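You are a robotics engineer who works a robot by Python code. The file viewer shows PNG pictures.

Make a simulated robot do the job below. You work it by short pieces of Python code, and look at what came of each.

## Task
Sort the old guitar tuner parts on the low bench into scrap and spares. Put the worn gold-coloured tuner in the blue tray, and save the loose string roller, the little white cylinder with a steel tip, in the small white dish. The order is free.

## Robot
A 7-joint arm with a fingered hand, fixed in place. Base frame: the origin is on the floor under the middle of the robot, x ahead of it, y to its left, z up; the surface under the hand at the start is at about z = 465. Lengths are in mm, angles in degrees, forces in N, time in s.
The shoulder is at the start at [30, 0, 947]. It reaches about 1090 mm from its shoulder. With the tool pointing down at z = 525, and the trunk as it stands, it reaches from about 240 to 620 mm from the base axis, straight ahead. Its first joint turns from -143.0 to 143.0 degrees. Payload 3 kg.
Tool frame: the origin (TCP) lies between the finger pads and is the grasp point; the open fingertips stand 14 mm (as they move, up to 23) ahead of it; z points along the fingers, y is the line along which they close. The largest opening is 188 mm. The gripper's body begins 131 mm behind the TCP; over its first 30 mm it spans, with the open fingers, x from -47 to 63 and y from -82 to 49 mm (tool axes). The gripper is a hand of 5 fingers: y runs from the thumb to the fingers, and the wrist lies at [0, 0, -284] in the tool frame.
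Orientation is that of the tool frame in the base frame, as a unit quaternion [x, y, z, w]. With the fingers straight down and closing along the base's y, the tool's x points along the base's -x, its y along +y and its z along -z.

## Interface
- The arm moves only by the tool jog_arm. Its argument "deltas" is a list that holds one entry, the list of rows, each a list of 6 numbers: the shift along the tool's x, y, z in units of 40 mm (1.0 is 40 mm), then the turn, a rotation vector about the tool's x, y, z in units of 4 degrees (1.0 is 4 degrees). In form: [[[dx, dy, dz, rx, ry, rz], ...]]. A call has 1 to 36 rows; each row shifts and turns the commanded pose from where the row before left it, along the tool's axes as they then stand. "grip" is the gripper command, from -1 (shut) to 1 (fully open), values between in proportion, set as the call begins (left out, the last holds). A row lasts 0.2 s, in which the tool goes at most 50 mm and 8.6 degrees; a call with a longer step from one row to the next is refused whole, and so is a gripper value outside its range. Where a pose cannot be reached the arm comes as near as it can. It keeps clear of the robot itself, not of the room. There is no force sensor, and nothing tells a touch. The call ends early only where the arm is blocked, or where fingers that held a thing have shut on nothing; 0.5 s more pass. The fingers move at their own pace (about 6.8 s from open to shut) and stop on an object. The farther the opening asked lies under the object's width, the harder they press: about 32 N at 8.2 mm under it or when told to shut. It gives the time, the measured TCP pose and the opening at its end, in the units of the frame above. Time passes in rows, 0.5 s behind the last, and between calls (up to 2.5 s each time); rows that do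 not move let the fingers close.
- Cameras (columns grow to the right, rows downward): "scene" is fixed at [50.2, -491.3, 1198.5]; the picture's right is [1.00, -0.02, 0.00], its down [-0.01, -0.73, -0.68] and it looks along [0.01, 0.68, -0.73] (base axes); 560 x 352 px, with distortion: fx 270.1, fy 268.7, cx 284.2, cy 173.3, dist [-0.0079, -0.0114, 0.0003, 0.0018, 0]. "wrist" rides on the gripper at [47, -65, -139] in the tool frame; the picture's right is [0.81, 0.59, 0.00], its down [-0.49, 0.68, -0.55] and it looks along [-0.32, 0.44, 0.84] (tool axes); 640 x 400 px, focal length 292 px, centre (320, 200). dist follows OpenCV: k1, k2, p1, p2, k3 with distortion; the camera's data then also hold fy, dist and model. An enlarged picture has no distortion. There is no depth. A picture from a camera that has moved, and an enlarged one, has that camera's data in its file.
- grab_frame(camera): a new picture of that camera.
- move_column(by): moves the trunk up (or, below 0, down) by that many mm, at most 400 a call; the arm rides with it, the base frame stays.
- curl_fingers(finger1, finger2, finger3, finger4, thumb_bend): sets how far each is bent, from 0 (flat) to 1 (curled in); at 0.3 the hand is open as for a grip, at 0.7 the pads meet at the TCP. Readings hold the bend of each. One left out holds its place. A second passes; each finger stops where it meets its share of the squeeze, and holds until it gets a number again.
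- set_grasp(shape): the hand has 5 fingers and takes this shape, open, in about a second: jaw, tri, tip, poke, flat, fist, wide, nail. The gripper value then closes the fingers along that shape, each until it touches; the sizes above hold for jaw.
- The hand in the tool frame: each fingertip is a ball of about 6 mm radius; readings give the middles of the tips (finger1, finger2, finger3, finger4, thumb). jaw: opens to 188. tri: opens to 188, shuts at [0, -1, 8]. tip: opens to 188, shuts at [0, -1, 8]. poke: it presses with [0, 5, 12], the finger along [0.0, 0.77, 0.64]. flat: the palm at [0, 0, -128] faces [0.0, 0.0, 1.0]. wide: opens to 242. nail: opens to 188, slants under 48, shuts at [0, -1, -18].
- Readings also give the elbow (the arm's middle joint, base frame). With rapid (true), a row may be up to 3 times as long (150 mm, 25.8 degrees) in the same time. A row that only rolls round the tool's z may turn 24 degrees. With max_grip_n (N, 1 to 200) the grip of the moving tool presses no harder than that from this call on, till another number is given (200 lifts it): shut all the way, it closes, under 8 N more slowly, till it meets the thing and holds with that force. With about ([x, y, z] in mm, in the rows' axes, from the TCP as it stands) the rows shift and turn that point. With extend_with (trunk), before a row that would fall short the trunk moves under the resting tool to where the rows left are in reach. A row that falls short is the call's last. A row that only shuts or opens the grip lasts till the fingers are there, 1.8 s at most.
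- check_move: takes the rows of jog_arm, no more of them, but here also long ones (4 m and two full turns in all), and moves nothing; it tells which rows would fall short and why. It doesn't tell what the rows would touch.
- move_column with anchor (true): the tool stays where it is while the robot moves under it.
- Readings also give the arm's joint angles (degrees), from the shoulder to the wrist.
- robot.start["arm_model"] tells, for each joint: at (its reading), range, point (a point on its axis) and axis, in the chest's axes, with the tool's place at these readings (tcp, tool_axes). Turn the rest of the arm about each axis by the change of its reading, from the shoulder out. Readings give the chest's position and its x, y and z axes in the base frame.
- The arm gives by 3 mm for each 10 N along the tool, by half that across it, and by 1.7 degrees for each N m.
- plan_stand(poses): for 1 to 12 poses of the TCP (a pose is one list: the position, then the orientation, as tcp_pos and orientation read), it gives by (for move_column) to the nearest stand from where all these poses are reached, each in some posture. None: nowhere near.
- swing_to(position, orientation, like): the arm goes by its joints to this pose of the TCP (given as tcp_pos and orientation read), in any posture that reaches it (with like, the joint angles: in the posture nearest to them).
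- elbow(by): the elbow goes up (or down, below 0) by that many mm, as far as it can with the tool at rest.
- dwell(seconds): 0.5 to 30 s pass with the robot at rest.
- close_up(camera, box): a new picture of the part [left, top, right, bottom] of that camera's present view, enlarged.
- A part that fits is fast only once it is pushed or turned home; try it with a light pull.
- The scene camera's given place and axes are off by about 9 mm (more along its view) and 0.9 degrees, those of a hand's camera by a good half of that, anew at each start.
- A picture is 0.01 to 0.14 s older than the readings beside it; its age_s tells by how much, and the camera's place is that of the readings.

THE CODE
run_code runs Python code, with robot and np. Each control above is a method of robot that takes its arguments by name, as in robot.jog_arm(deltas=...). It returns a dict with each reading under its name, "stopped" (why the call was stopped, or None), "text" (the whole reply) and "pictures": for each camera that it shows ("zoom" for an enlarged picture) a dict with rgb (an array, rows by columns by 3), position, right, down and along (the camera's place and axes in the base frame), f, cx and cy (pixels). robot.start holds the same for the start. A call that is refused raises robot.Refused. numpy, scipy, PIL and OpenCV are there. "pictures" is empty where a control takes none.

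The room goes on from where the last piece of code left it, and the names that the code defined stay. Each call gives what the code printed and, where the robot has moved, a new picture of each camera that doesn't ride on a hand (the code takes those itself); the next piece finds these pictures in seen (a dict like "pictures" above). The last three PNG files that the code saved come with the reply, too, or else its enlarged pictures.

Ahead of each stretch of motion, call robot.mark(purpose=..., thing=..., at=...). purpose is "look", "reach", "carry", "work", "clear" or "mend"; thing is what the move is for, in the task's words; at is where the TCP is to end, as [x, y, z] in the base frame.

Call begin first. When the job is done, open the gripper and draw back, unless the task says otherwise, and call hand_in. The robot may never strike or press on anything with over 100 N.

Request:
begin()

```text
The code runs in /workdir/runs/start0.
time: 0.0
tcp_pos: [460.7, 279.5, 771.7]
orientation: [0.0, 1.0, 0.0, 0.0]
finger_gap: 187.7
shape: jaw
bend: [0.3, 0.3, 0.3, 0.3, 0.3]
fingertips: [[95.0, -30.8, 8.6], [58.6, 81.6, 7.6], [-59.2, 80.2, 7.8], [-95.6, -31.5, 7.5], [-0.3, -100.1, 8.1]]
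joint angles: [-18.6, 17.6, -13.5, 18.5, 20.5, 17.3, -62.4]
elbow: [336.0, 212.2, 1234.9]
trunk travel left (down, up): [-55.0, 435.0]
chest position: [-0.3, 0.9, 1032.1]
chest axes: [[1.0, 0.0, 0.0], [0.0, 1.0, 0.0], [0.0, 0.0, 1.0]]
at 0 s; pictures: scene
```

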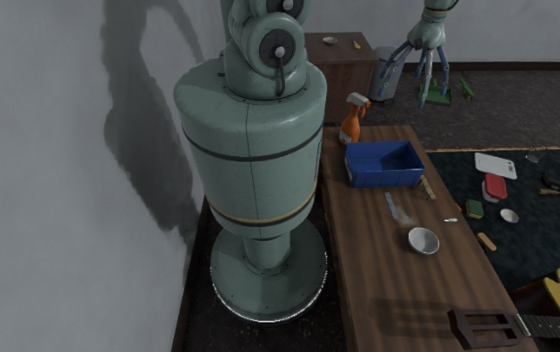

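```python
from PIL import Image
import json
print({k:v for k,v in robot.start.items() if k not in('pictures',)})
def save(p,name,scale=1):
    im=Image.fromarray(np.asarray(p['rgb']).astype(np.uint8))
    if scale!=1: im=im.resize((im.width*scale,im.height*scale),Image.LANCZOS)
    im.save(name)
r=robot.close_up(camera='scene',box=[330,120,490,270]); z0=r['pictures']['zoom']; save(z0,'z0.png')
print({k:v for k,v in z0.items() if k!='rgb'}, z0['rgb'].shape)
r=robot.grab_frame(camera='wrist'); w0=r['pictures']['wrist']; save(w0,'w0.png',2)
print({k:v for k,v in w0.items() if k!='rgb'})
```

```text
{'stopped': None, 'text': 'time: 0.0\ntcp_pos: [460.7, 279.5, 771.7]\norientation: [0.0, 1.0, 0.0, 0.0]\nfinger_gap: 187.7\nshape: jaw\nbend: [0.3, 0.3, 0.3, 0.3, 0.3]\nfingertips: [[95.0, -30.8, 8.6], [58.6, 81.6, 7.6], [-59.2, 80.2, 7.8], [-95.6, -31.5, 7.5], [-0.3, -100.1, 8.1]]\njoint angles: [-18.6, 17.6, -13.5, 18.5, 20.5, 17.3, -62.4]\nelbow: [336.0, 212.2, 1234.9]\ntrunk travel left (down, up): [-55.0, 435.0]\nchest position: [-0.3, 0.9, 1032.1]\nchest axes: [[1.0, 0.0, 0.0], [0.0, 1.0, 0.0], [0.0, 0.0, 1.0]]', 'time': 0.0, 'tcp_pos': [460.7, 279.5, 771.7], 'orientation': [0.0, 1.0, 0.0, 0.0], 'finger_gap': 187.7, 'shape': 'jaw', 'bend': [0.3, 0.3, 0.3, 0.3, 0.3], 'fingertips': [[95.0, -30.8, 8.6], [58.6, 81.6, 7.6], [-59.2, 80.2, 7.8], [-95.6, -31.5, 7.5], [-0.3, -100.1, 8.1]], 'joint angles': [-18.6, 17.6, -13.5, 18.5, 20.5, 17.3, -62.4], 'elbow': [336.0, 212.2, 1234.9], 'trunk travel left (down, up)': [-55.0, 435.0], 'chest position': [-0.3, 0.9, 1032.1], 'chest axes': [[1.0, 0.0, 0.0], [0.0, 1.0, 0.0], [0.0, 0.0, 1.0]], 'arm_model': {'at': [-18.59, 17.59, -13.49, 18.54, 20.48, 17.25, -62.37], 'range': [[-141.0, 141.0], [-24.0, 37.0], [-36.0, 36.0], [-17.0, 37.0], [-164.0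, 164.0], [-39.0, 39.0], [-172.0, 172.0]], 'point': [[30.0, 0.0, -85.0], [80.4, 17.0, 107.3], [166.1, 60.7, 179.7], [332.8, 212.8, 203.6], [374.9, 234.9, 166.1], [460.5, 279.7, 23.4], [460.5, 279.7, -36.6]], 'axis': [[0.0, 0.0, -1.0], [-0.9563, 2.8435, 0.0], [1.1472, 0.3858, -1.5922], [-2.5057, 2.9181, -1.0982], [0.6958, 0.3645, -0.6189], [-1.3917, 2.6577, 0.0008], [-0.0001, 0.0002, -1.0]], 'slides': [False, False, False, False, False, False, False], 'tcp': [460.5, 279.8, -260.5], 'tool_axes': [[-1.0, -0.0001, 0.0001], [-0.0001, 1.0, 0.0002], [-0.0001, 0.0002, -1.0]]}}
{'position': array([  50.2, -491.3, 1198.5]), 'right': array([ 0.9999, -0.0168,  0.    ]), 'down': array([-0.0123, -0.7291, -0.6843]), 'along': array([ 0.0115,  0.6842, -0.7292]), 'f': 621.7, 'cx': -11.3, 'cy': 124.2, 'age_s': 0.018} (350, 560, 3)
{'position': array([413.5, 215.7, 910.5]), 'right': array([-8.097e-01,  5.869e-01, -3.000e-04]), 'down': array([0.492 , 0.679 , 0.5448]), 'along': array([ 0.32  ,  0.441 , -0.8386]), 'f': 291.5, 'cx': 320.0, 'cy': 200.0, 'age_s': 0.036}
at 0 s; pictures: z0.png, w0.png
```

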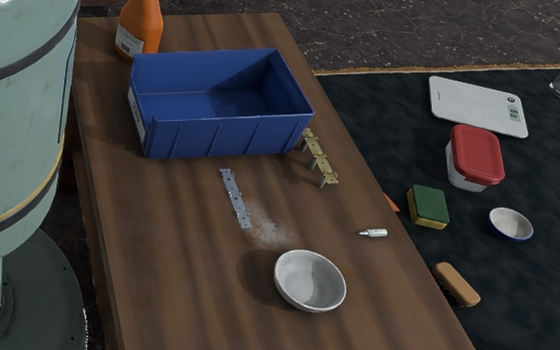

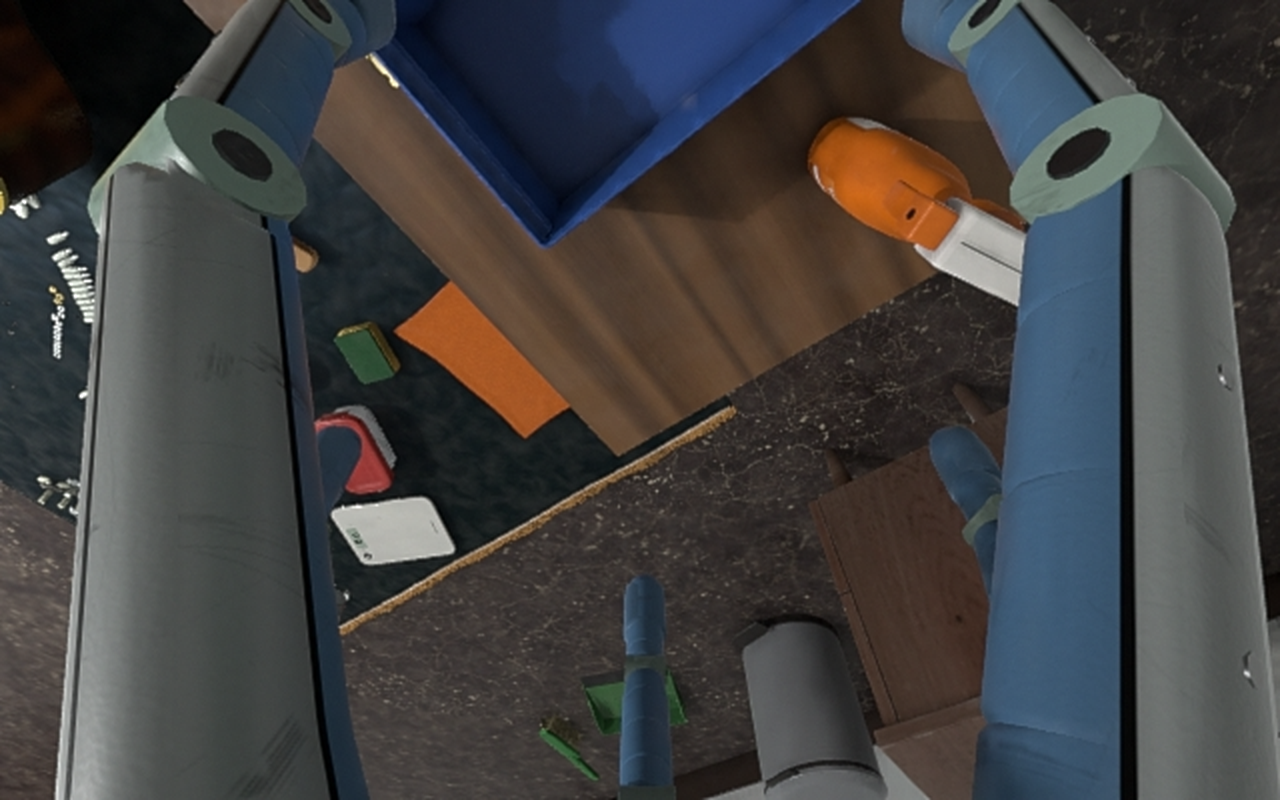

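```python
def ray(p,u,v):
    d=np.array(p['along'])+np.array(p['right'])*(u-p['cx'])/p['f']+np.array(p['down'])*(v-p['cy'])/p.get('fy',p['f'])
    return np.array(p['position'],float),d/np.linalg.norm(d)
def hit(p,u,v,z=465):
    o,d=ray(p,u,v); return o+d*(z-o[2])/d[2]
def proj(p,X):
    d=np.array(X,float)-np.array(p['position']); a=d@np.array(p['along'])
    return np.array([p['cx']+p['f']*(d@np.array(p['right']))/a,p['cy']+p.get('fy',p['f'])*(d@np.array(p['down']))/a])
def cu(cam,box,name,scale=2):
    p=robot.close_up(camera=cam,box=box)['pictures']['zoom']; save(p,name,scale); print(name,{k:v for k,v in p.items() if k in('f','cx','cy')},p['rgb'].shape); return p
z1=cu('scene',[400,165,464,205],'z1.png')
z2=cu('scene',[420,200,484,240],'z2.png')
z3=cu('scene',[365,180,475,260],'z3.png')
```

```text
z1.png {'f': 2338.3, 'cx': -1000.9, 'cy': 73.1} (350, 560, 3)
z2.png {'f': 2328.3, 'cx': -1170.8, 'cy': -231.4} (350, 560, 3)
z3.png {'f': 1167.9, 'cx': -309.1, 'cy': -29.1} (350, 560, 3)
at 0 s; pictures: z1.png, z2.png, z3.png
```

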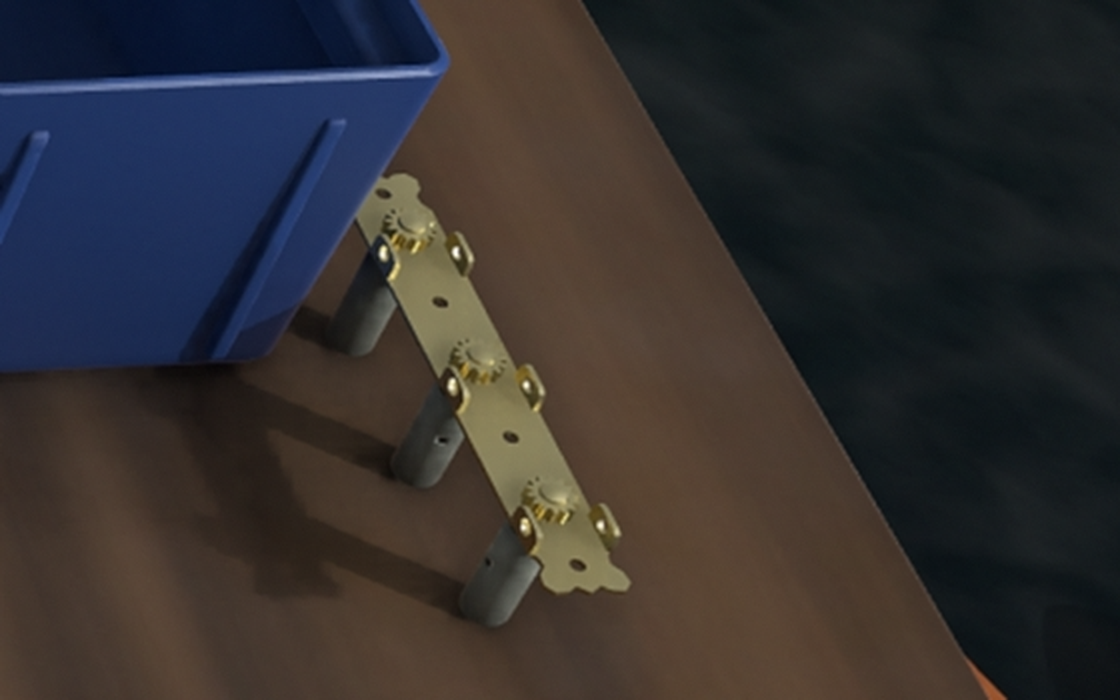

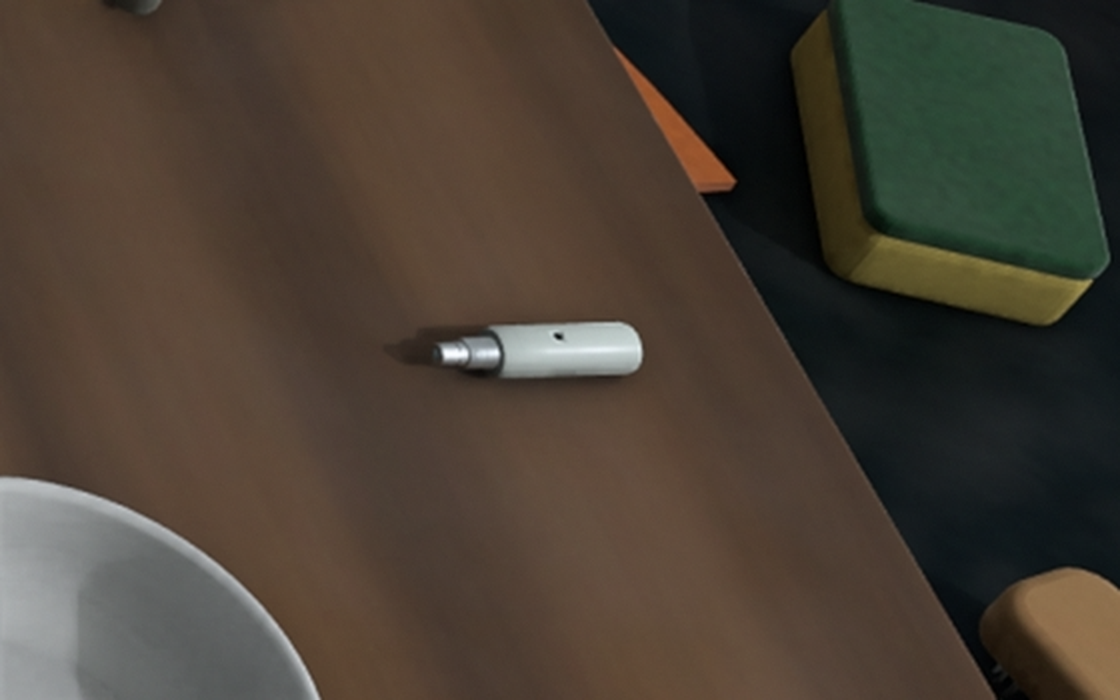

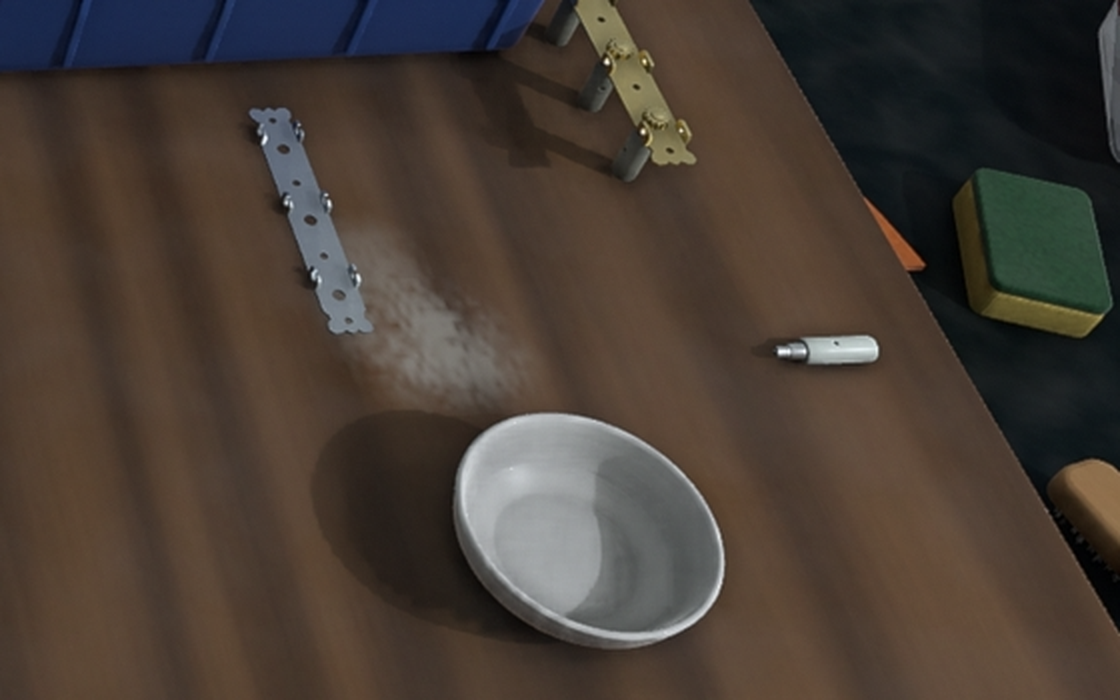

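```python
np.set_printoptions(precision=1,suppress=True)
def H(p,x,y,z=465,s=2): return hit(p,x/s,y/s,z)
print('post feet',H(z1,350,337),H(z1,414,469),H(z1,484,607))
for zz in (490,495,500):
    print(zz,'gears',H(z1,409,232,zz),H(z1,477,363,zz),H(z1,549,503,zz),'ends',H(z1,395,175,zz),H(z1,590,590,zz))
print('roller',H(z2,436,353,470),H(z2,497,351,470),H(z2,640,347,470), H(z2,560,323,470),H(z2,560,378,470))
for zz in (490,495,500): print('dish',zz,H(z3,455,500,zz),H(z3,724,560,zz),H(z3,550,413,zz),H(z3,630,640,zz))
print('silver',H(z3,270,108),H(z3,350,333))
z4=cu('scene',[335,130,445,200],'z4.png')
z5=cu('scene',[360,0,520,120],'z5.png')
z6=cu('wrist',[140,0,460,200],'z6.png')
```

```text
post feet [548.  134.6 465. ] [548.2  99.3 465. ] [549.   64.3 465. ]
490 gears [553.3 141.2 490. ] [553.9 106.  490. ] [554.3  70.3 490. ] ends [556.3 157.  490. ] [553.8  49.1 490. ]
495 gears [549.8 136.7 495. ] [550.3 101.8 495. ] [550.7  66.4 495. ] ends [552.7 152.4 495. ] [550.3  45.3 495. ]
500 gears [546.2 132.2 500. ] [546.7  97.6 500. ] [547.2  62.4 500. ] ends [549.1 147.9 500. ] [546.7  41.5 500. ]
roller [569.9 -22.5 470. ] [581.4 -22.2 470. ] [608.1 -21.8 470. ] [595.7 -16.3 470. ] [590.4 -28.2 470. ]
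dish 490 [421.6 -92.7 490. ] [ 503.8 -116.5  490. ] [466.1 -59.4 490. ] [ 461.6 -144.3  490. ]
dish 495 [419.  -95.5 495. ] [ 500.6 -119.1  495. ] [463.2 -62.4 495. ] [ 458.7 -146.8  495. ]
dish 500 [416.4 -98.3 500. ] [ 497.4 -121.8  500. ] [460.2 -65.5 500. ] [ 455.8 -149.2  500. ]
silver [418.7  98.9 465. ] [418.7  -8.7 465. ]
z4.png {'f': 1341.1, 'cx': -246.0, 'cy': 216.7} (350, 560, 3)
z5.png {'f': 756.1, 'cx': -163.5, 'cy': 499.9} (350, 560, 3)
z6.png {'f': 583.1, 'cx': 360.0, 'cy': 400.0} (400, 640, 3)
at 0 s; pictures: z4.png, z5.png, z6.png
```

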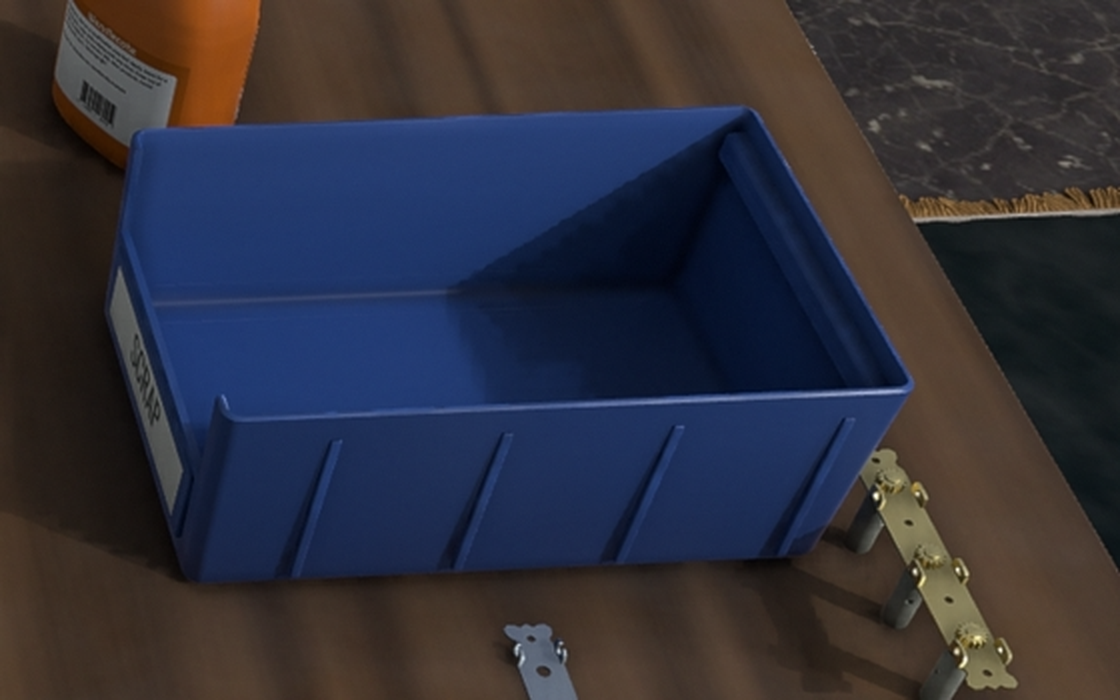

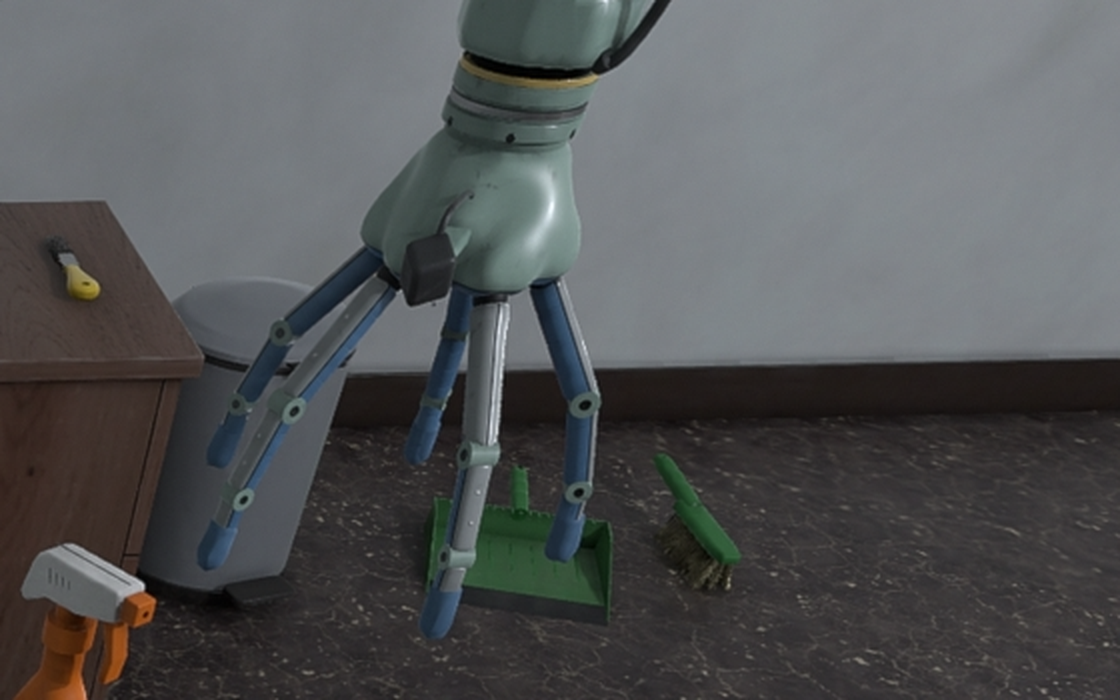

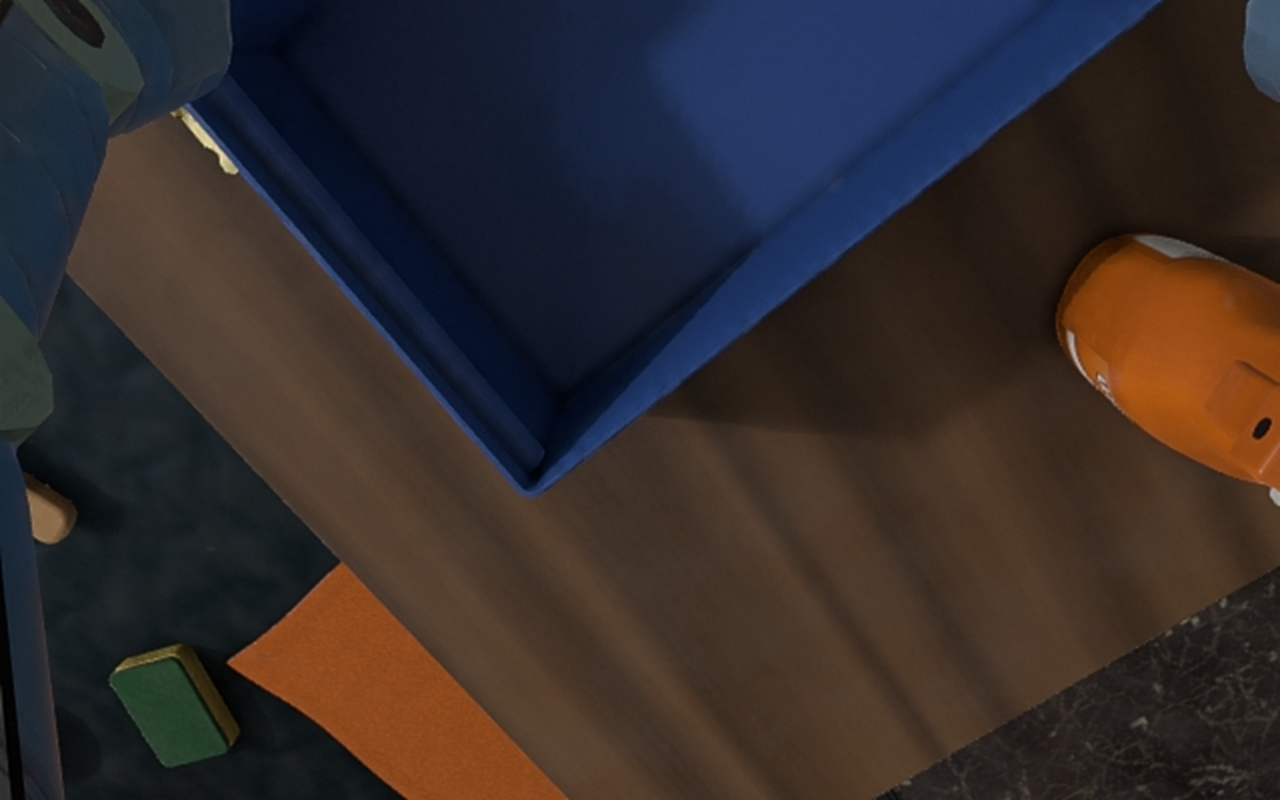

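```python
from scipy.spatial.transform import Rotation as Rot
def tips(r):
    R=Rot.from_quat(r['orientation']).as_matrix(); return np.array(r['tcp_pos'])+np.array(r['fingertips'])@R.T
T=tips(robot.start)
for t in T: print(t, proj(z5,t)*2, proj(w0,t)*2)
def tri(*obs):
    A=np.zeros((3,3));b=np.zeros(3)
    rs=[ray(p,u,v) for p,u,v in obs]
    for o,d in rs:
        M=np.eye(3)-np.outer(d,d);A+=M;b+=M@o
    X=np.linalg.solve(A,b)
    return X,[round(float(np.linalg.norm((np.eye(3)-np.outer(d,d))@(X-o))),1) for o,d in rs]
print('far right rim',tri((z4,750/2,107/2),(z6,531/2,495/2)))
print('inner floor',tri((z4,677/2,287/2),(z6,560/2,400/2)))
print('bottom',H(z4,195,582),H(z4,808,556))
for zz in (530,540,550): print(zz,H(z4,225,420,zz),H(z4,912,388,zz),H(z4,750,107,zz),H(z4,135,130,zz))
z7=cu('scene',[370,60,466,120],'z7.png')
for t in T: print(proj(z7,t)*2)
z8=cu('scene',[320,85,430,155],'z8.png')
```

```text
[365.7 248.7 763.1] [226.8 551.2] [915.8  13.7]
[402.1 361.1 764.1] [237.6 450.2] [941.  442.5]
[519.9 359.7 763.9] [434.2 450.1] [635.8 585.8]
[556.3 248.  764.2] [574.2 547. ] [331.5 439.9]
[461.  179.4 763.6] [446.8 619.3] [355.5  12.7]
far right rim (array([530.8, 278.3, 548.7]), [1.7, 1.7])
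inner floor (array([527.8, 271.7, 461.8]), [0.6, 0.6])
bottom [305.4 120.2 465. ] [528.2 128.6 465. ]
530 [307.  138.1 530. ] [548.7 149.4 530. ] [542.8 300.6 530. ] [303.2 291.  530. ]
540 [303.2 128.7 540. ] [541.2 139.8 540. ] [535.5 288.7 540. ] [299.4 279.3 540. ]
550 [299.4 119.3 550. ] [533.8 130.2 550. ] [528.1 276.9 550. ] [295.6 267.6 550. ]
z7.png {'f': 1543.3, 'cx': -487.6, 'cy': 656.1} (350, 560, 3)
[155.2 396.5]
[177.3 190.4]
[578.6 190.1]
[864.2 387.9]
[604.1 535.5]
z8.png {'f': 1337.8, 'cx': -170.6, 'cy': 441.0} (350, 560, 3)
at 0 s; pictures: z7.png, z8.png
```

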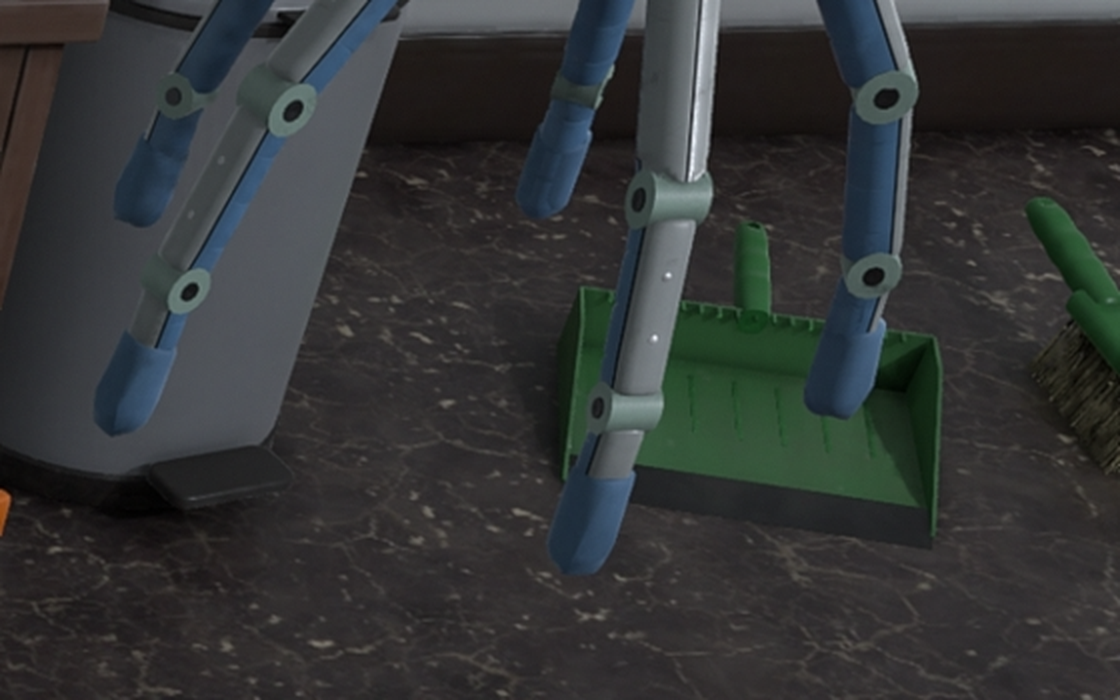

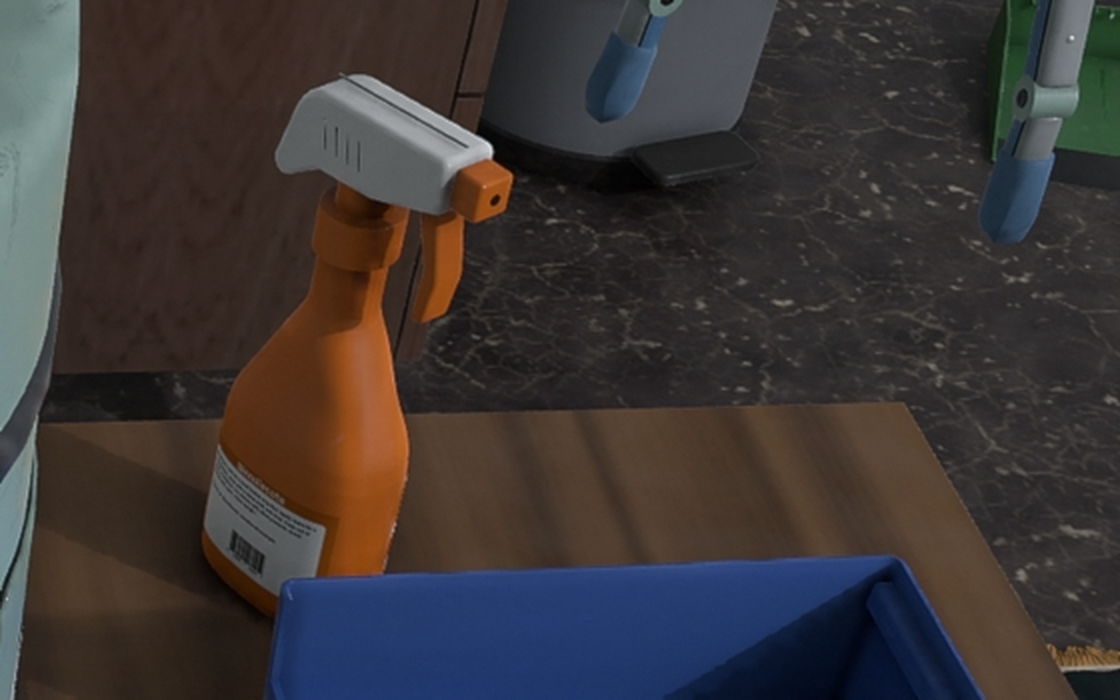

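```python
Rdown=Rot.from_quat([0,1,0,0])
def Ryaw(a): return Rot.from_euler('z',a,degrees=True)*Rdown
cur=robot.start
def row_to(p0,R0,p1,R1):
    d=R0.inv().apply(np.array(p1,float)-np.array(p0,float))/40
    w=np.degrees((R0.inv()*R1).as_rotvec())/4
    return [float(x) for x in np.r_[d,w]]
def chk(poses,r=None):
    r=r or cur
    p,R=np.array(r['tcp_pos']),Rot.from_quat(r['orientation']);rows=[]
    for q,S in poses:
        rows.append(row_to(p,R,q,S));p,R=np.array(q,float),S
    return robot.check_move(deltas=[rows])['text']
print(chk([([603,-25,560],Ryaw(0)),([603,-25,480],Ryaw(0)),([603,-25,452],Ryaw(0)),([470,-108,530],Ryaw(0)),([470,-108,465],Ryaw(0))]))
for a in (90,-90):
    print(a,chk([([470,-108,560],Ryaw(0)),([558,95,600],Ryaw(a)),([558,95,490],Ryaw(a)),([558,95,620],Ryaw(a)),([425,200,620],Ryaw(a)),([425,200,495],Ryaw(a))]))
print(robot.plan_stand(poses=[[603,-25,452,0,1,0,0],[470,-108,465,0,1,0,0],[558,95,490]+list(Ryaw(90).as_quat()),[425,200,495]+list(Ryaw(90).as_quat())])['text'])
```

```text
would fall short: row 3 (row 3: joint 2 at its end (1 is at the shoulder); short by 30.0 mm and 0.0 degrees; another posture of the arm reaches the last pose; with extend_with the robot looks for a place from which the rows are in reach)
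fingertips at the last pose, as now bent (base frame): [[375.0, -139.0, 457.0], [411.0, -27.0, 457.0], [529.0, -27.0, 457.0], [565.0, -139.0, 457.0], [470.0, -208.0, 457.0]]
90 every row is in reach
fingertips at the last pose, as now bent (base frame): [[456.0, 105.0, 487.0], [344.0, 141.0, 487.0], [344.0, 259.0, 487.0], [456.0, 295.0, 487.0], [525.0, 200.0, 487.0]]
-90 every row is in reach
fingertips at the last pose, as now bent (base frame): [[394.0, 295.0, 487.0], [506.0, 259.0, 487.0], [506.0, 141.0, 487.0], [394.0, 105.0, 487.0], [325.0, 200.0, 487.0]]
by: None
at 0 s; pictures: scene
```

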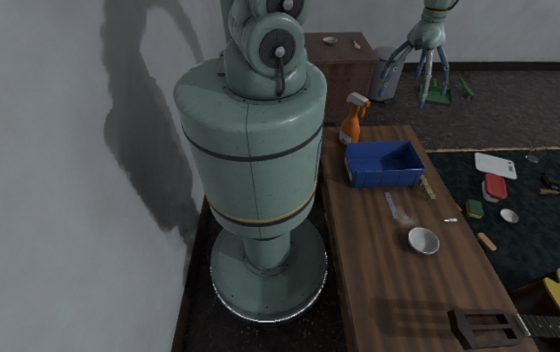

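```python
for x in (590,600,610):
    for z in (490,480,470,460,450):
        print(x,z,robot.plan_stand(poses=[[x,-25,z,0,1,0,0]])['text'].replace('\n',' | '), '||', chk([([x,-25,560],Ryaw(0)),([x,-25,z],Ryaw(0))]).split('\n')[0])
for P,a in (([470,-108,465],0),([470,-108,455],0),([558,95,490],90),([425,200,495],90)):
    print(P,robot.plan_stand(poses=[P+list(Ryaw(a).as_quat())])['text'])
```

```text
590 490 by: 0.0 || every row is in reach
590 480 by: 0.0 || every row is in reach
590 470 by: 0.0 || every row is in reach
590 460 by: None || would fall short: row 2 (row 2: joint 2 at its end (1 is at the shoulder); short by 7.0 mm and 0.0 degrees; the last pose is in reach with the trunk moved by -50.0 mm; with extend_with the robot looks for a place from which the rows are in reach)
590 450 by: None || would fall short: row 2 (row 2: joint 2 at its end (1 is at the shoulder); short by 18.0 mm and 0.0 degrees; the last pose is in reach with the trunk moved by -50.0 mm; with extend_with the robot looks for a place from which the rows are in reach)
600 490 by: 0.0 || every row is in reach
600 480 by: 0.0 || every row is in reach
600 470 by: None || would fall short: row 2 (row 2: joint 2 at its end (1 is at the shoulder); short by 9.0 mm and 0.0 degrees; the last pose is in reach with the trunk moved by -50.0 mm; with extend_with the robot looks for a place from which the rows are in reach)
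600 460 by: None || would fall short: row 2 (row 2: joint 2 at its end (1 is at the shoulder); short by 19.0 mm and 0.0 degrees; the last pose is in reach with the trunk moved by -50.0 mm; with extend_with the robot looks for a place from which the rows are in reach)
600 450 by: None || would fall short: row 2 (row 2: joint 2 at its end (1 is at the shoulder); short by 29.0 mm and 0.0 degrees; the last pose is in reach with the trunk moved by -50.0 mm; with extend_with the robot looks for a place from which the rows are in reach)
610 490 by: 0.0 || every row is in reach
610 480 by: None || would fall short: row 2 (row 2: joint 2 at its end (1 is at the shoulder); short by 11.0 mm and 0.0 degrees; the last pose is in reach with the trunk moved by -50.0 mm; with extend_with the robot looks for a place from which the rows are in reach)
610 470 by: None || would fall short: row 2 (row 2: joint 2 at its end (1 is at the shoulder); short by 22.0 mm and 0.0 degrees; the last pose is in reach with the trunk moved by -50.0 mm; with extend_with the robot looks for a place from which the rows are in reach)
610 460 by: None || would fall short: row 2 (row 2: joint 2 at its end (1 is at the shoulder); short by 30.0 mm and 0.0 degrees; the last pose is in reach with the trunk moved by -50.0 mm; with extend_with the robot looks for a place from which the rows are in reach)
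610 450 by: None || would fall short: row 2 (row 2: joint 2 at its end (1 is at the shoulder); short by 40.0 mm and 0.0 degrees; the last pose is in reach with the trunk moved by -50.0 mm; with extend_with the robot looks for a place from which the rows are in reach)
[470, -108, 465] by: 0.0
[470, -108, 455] by: 0.0
[558, 95, 490] by: 0.0
[425, 200, 495] by: 0.0
at 0 s; pictures: scene
```

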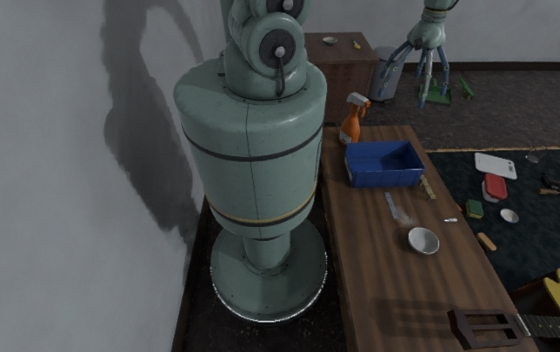

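```python
print('bottle base',H(z4,145,110), [H(z8,496,199,zz) for zz in (640,660,680)], [H(z8,360,90,zz) for zz in (640,660,680)])
def show(r):
    global cur
    cur=r
    for k in ('stopped','time','tcp_pos','orientation','finger_gap','shape','bend','fingertips','joint angles','trunk travel left (down, up)'): print(k,':',r.get(k))
robot.mark(purpose='reach',thing='loose string roller',at=[602,-25,455])
show(robot.set_grasp(shape='nail'))
s1=cu('scene',[350,0,526,125],'s1.png'); r_s1=cur
w1=robot.grab_frame(camera='wrist')['pictures']['wrist']; save(w1,'w1.png',2)
```

```text
bottle base [334.3 379.9 465. ] [array([380.1, 380. , 640. ]), array([368.2, 348.8, 660. ]), array([356.4, 317.6, 680. ])] [array([344.2, 458.5, 640. ]), array([333.6, 424.5, 660. ]), array([323.1, 390.5, 680. ])]
stopped : None
time : 0.9
tcp_pos : [460.7, 279.6, 771.7]
orientation : [0.0, 1.0, 0.0, 0.0]
finger_gap : 187.7
shape : nail
bend : [0.0, 0.3, 0.3, 0.0, 0.3]
fingertips : [[134.7, -44.1, -14.5], [58.6, 81.6, 7.6], [-59.2, 80.2, 7.8], [-135.4, -43.8, -15.5], [-0.3, -100.1, 8.1]]
joint angles : [-18.6, 17.6, -13.5, 18.5, 20.5, 17.3, -62.4]
trunk travel left (down, up) : [-55.0, 435.0]
s1.png {'f': 724.7, 'cx': -140.6, 'cy': 480.1} (350, 560, 3)
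at 1 s; pictures: scene, s1.png, w1.png
```

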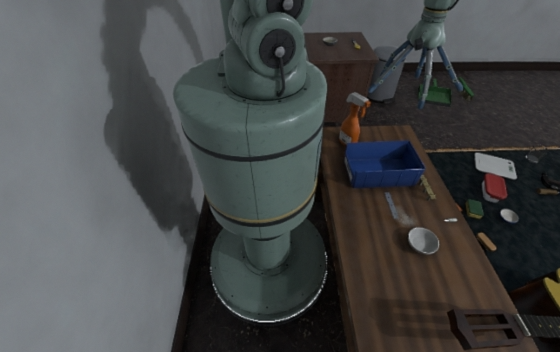

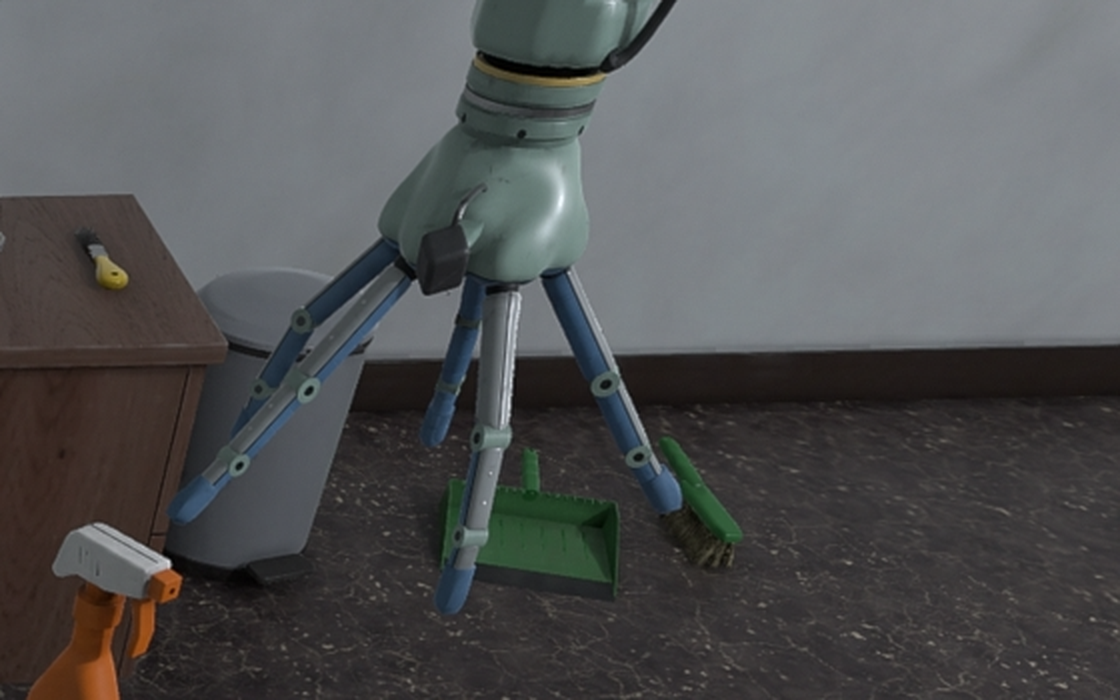

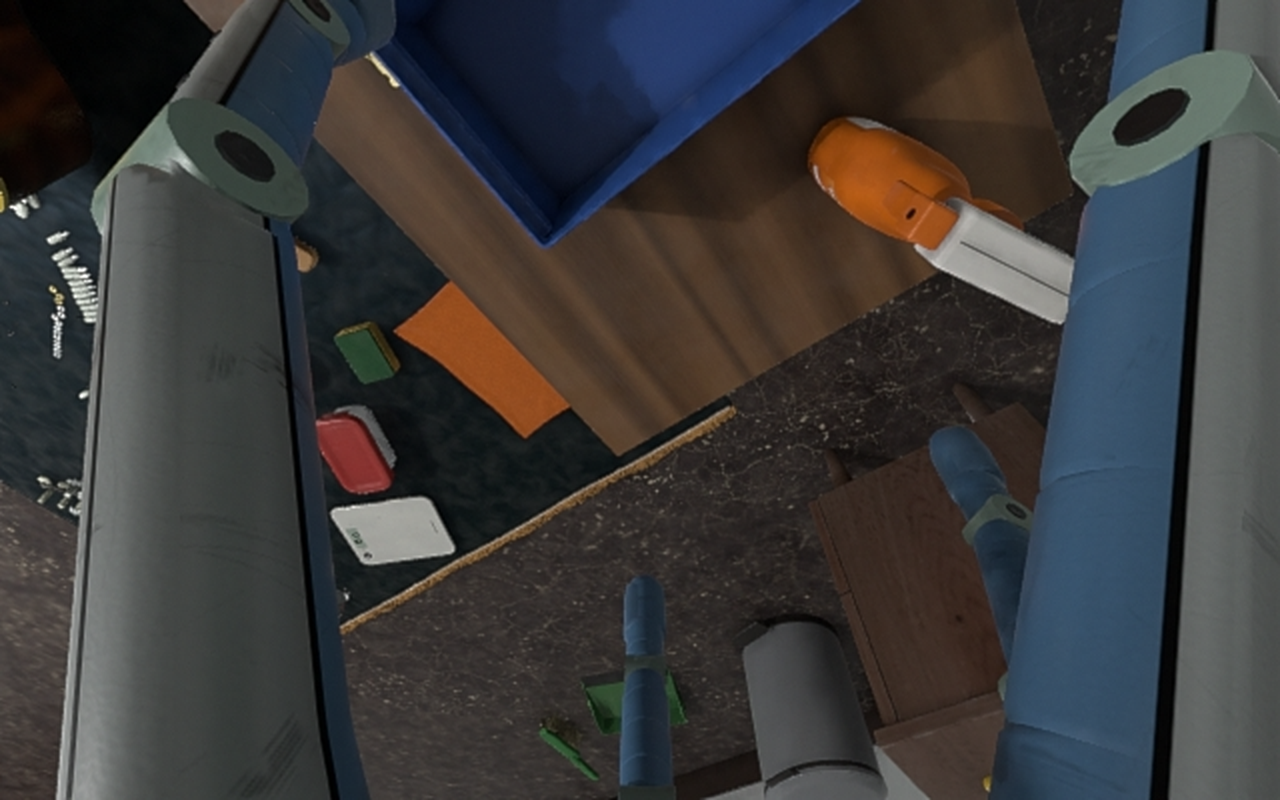

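```python
from scipy.spatial.transform import Slerp
def g(mm): return float(-1+2*mm/188)
def path_rows(pts,R1,n,r=None,ease=True,rot_span=(0,1)):
    """Bezier through control points pts (last = end), eased in time"""
    r=r or cur
    p0,R0=np.array(r['tcp_pos'],float),Rot.from_quat(r['orientation'])
    C=np.array([p0]+[np.array(q,float) for q in pts])
    def bez(t):
        Q=C.copy()
        while len(Q)>1: Q=Q[:-1]*(1-t)+Q[1:]*t
        return Q[0]
    ts=np.linspace(0,1,400);P=np.array([bez(t) for t in ts]);L=np.r_[0,np.cumsum(np.linalg.norm(np.diff(P,axis=0),axis=1))]
    sl=Slerp([0,1],Rot.concatenate([R0,R1]))
    rows=[];poses=[];p,R=p0,R0
    for i in range(1,n+1):
        s=i/n
        if ease: s=0.25*s+0.75*(3*s*s-2*s**3)
        q=bez(np.interp(s*L[-1],L,ts)); S=sl(float(np.clip((s-rot_span[0])/(rot_span[1]-rot_span[0]),0,1)))
        rows.append(row_to(p,R,q,S));poses.append((q,S));p,R=q,S
    return rows,poses
def wr(name):
    p=robot.grab_frame(camera='wrist')['pictures']['wrist']; save(p,name,2); return p
rows,_=path_rows([[590,10,760],[602,-25,630]],Ryaw(-11),24)
print(np.abs(np.array(rows)).max(0))
c=robot.check_move(deltas=[rows])['text'];print(c)
if c.startswith('every'):
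    show(robot.jog_arm(deltas=[rows],grip=g(22))); r2=cur
    w2=wr('w2.png')
    s2=cu('scene',[400,80,560,240],'s2.png')
```

```text
[0.3 0.5 0.3 0.  0.  0.2]
every row is in reach
fingertips at the last pose, as now bent (base frame): [[461.0, -42.0, 645.0], [559.0, 66.0, 622.0], [675.0, 43.0, 622.0], [726.0, -94.0, 645.0], [583.0, -123.0, 622.0]]
stopped : None
time : 6.2
tcp_pos : [601.3, -25.6, 630.1]
orientation : [0.093, 0.996, 0.0, -0.002]
finger_gap : 22.5
shape : nail
bend : [0.0, 0.71, 0.71, 0.0, 0.54]
fingertips : [[137.2, -43.5, -16.3], [9.9, 14.7, -17.9], [-10.9, 14.0, -17.5], [-136.8, -43.6, -17.1], [-0.4, -18.0, -18.1]]
joint angles : [6.2, 27.6, -2.7, 11.5, 0.9, 17.2, -80.7]
trunk travel left (down, up) : [-55.0, 435.0]
s2.png {'f': 575.0, 'cx': -93.0, 'cy': 204.5} (350, 560, 3)
at 6 s; pictures: scene, w2.png, s2.png
```

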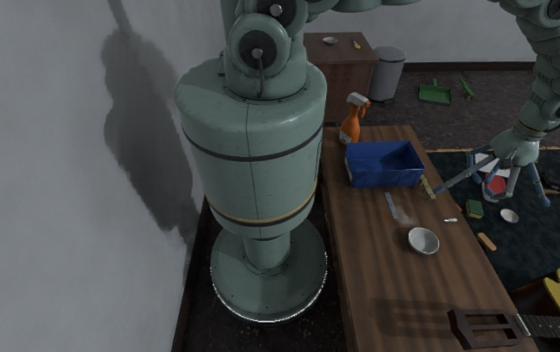

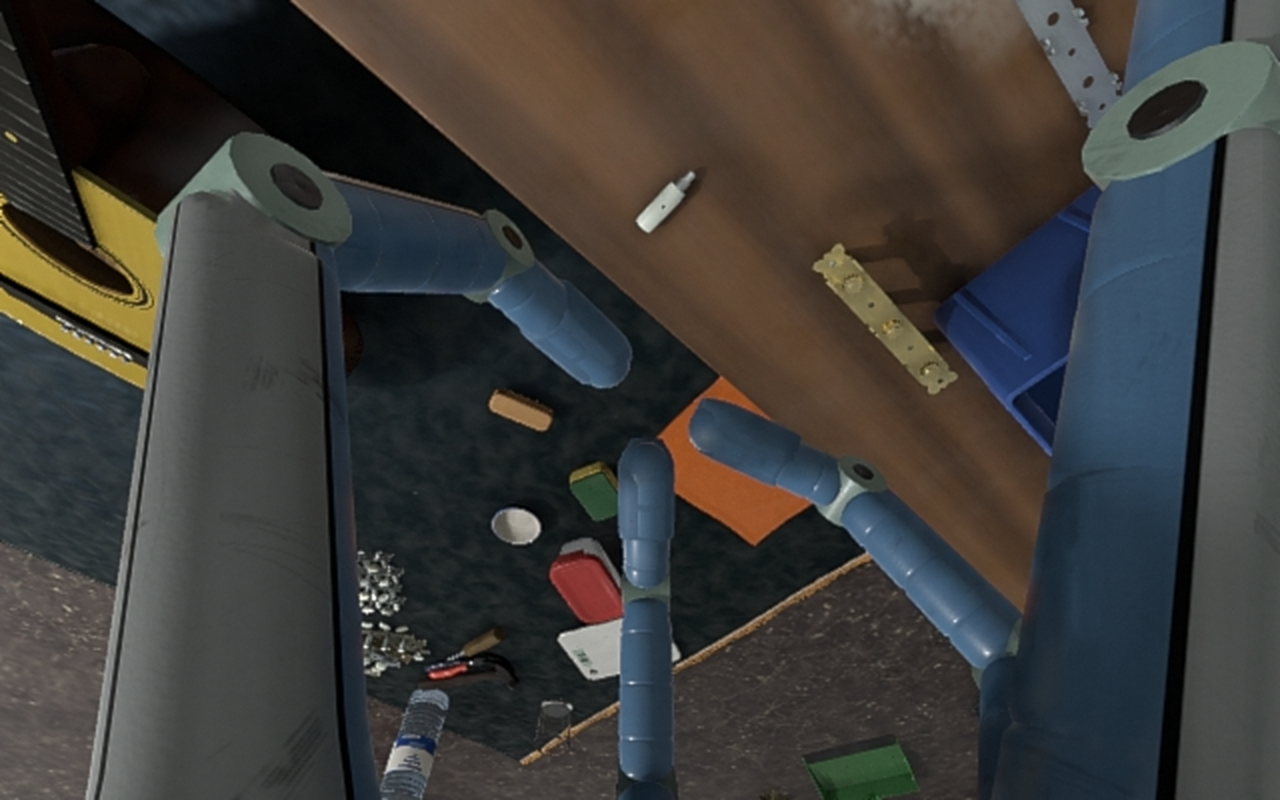

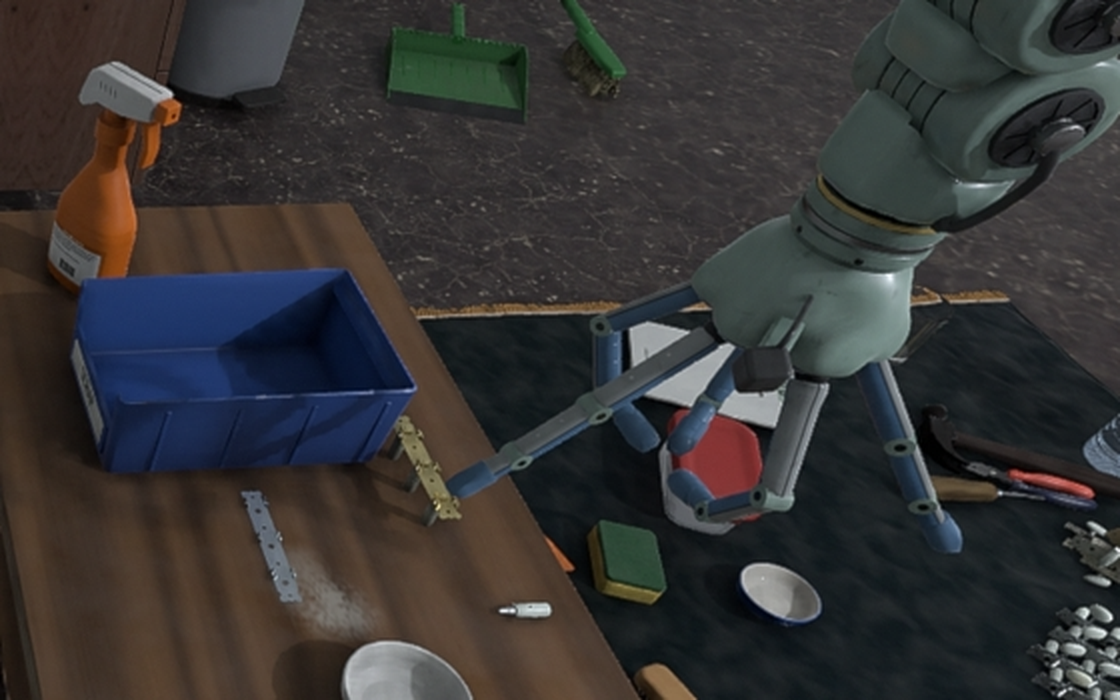

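```python
a1=cu('wrist',[280,68,386,134],'a1.png')
a2=cu('wrist',[385,110,561,220],'a2.png')
a3=cu('wrist',[250,150,410,250],'a3.png')
for t in tips(r2): print(t,proj(a3,t)*2,proj(s2,t)*2)
```

```text
a1.png {'f': 1760.3, 'cx': 241.5, 'cy': 797.7} (400, 640, 3)
a2.png {'f': 1060.2, 'cx': -236.4, 'cy': 327.3} (400, 640, 3)
a3.png {'f': 1166.2, 'cx': 280.0, 'cy': 200.0} (400, 640, 3)
[458.5 -43.  647. ] [ 3006.  -2354.9] [459.7 482.3]
[594.4  -9.3 648. ] [822.2 515.1] [649.9 438. ]
[614.7 -13.9 647.6] [548.  655.9] [684.7 443.4]
[727.7 -93.8 646.7] [-1330.7   948.3] [944.8 542.9]
[598.4 -43.4 648.2] [368.  231.1] [684.7 478.6]
at 6 s; pictures: a1.png, a2.png, a3.png
```

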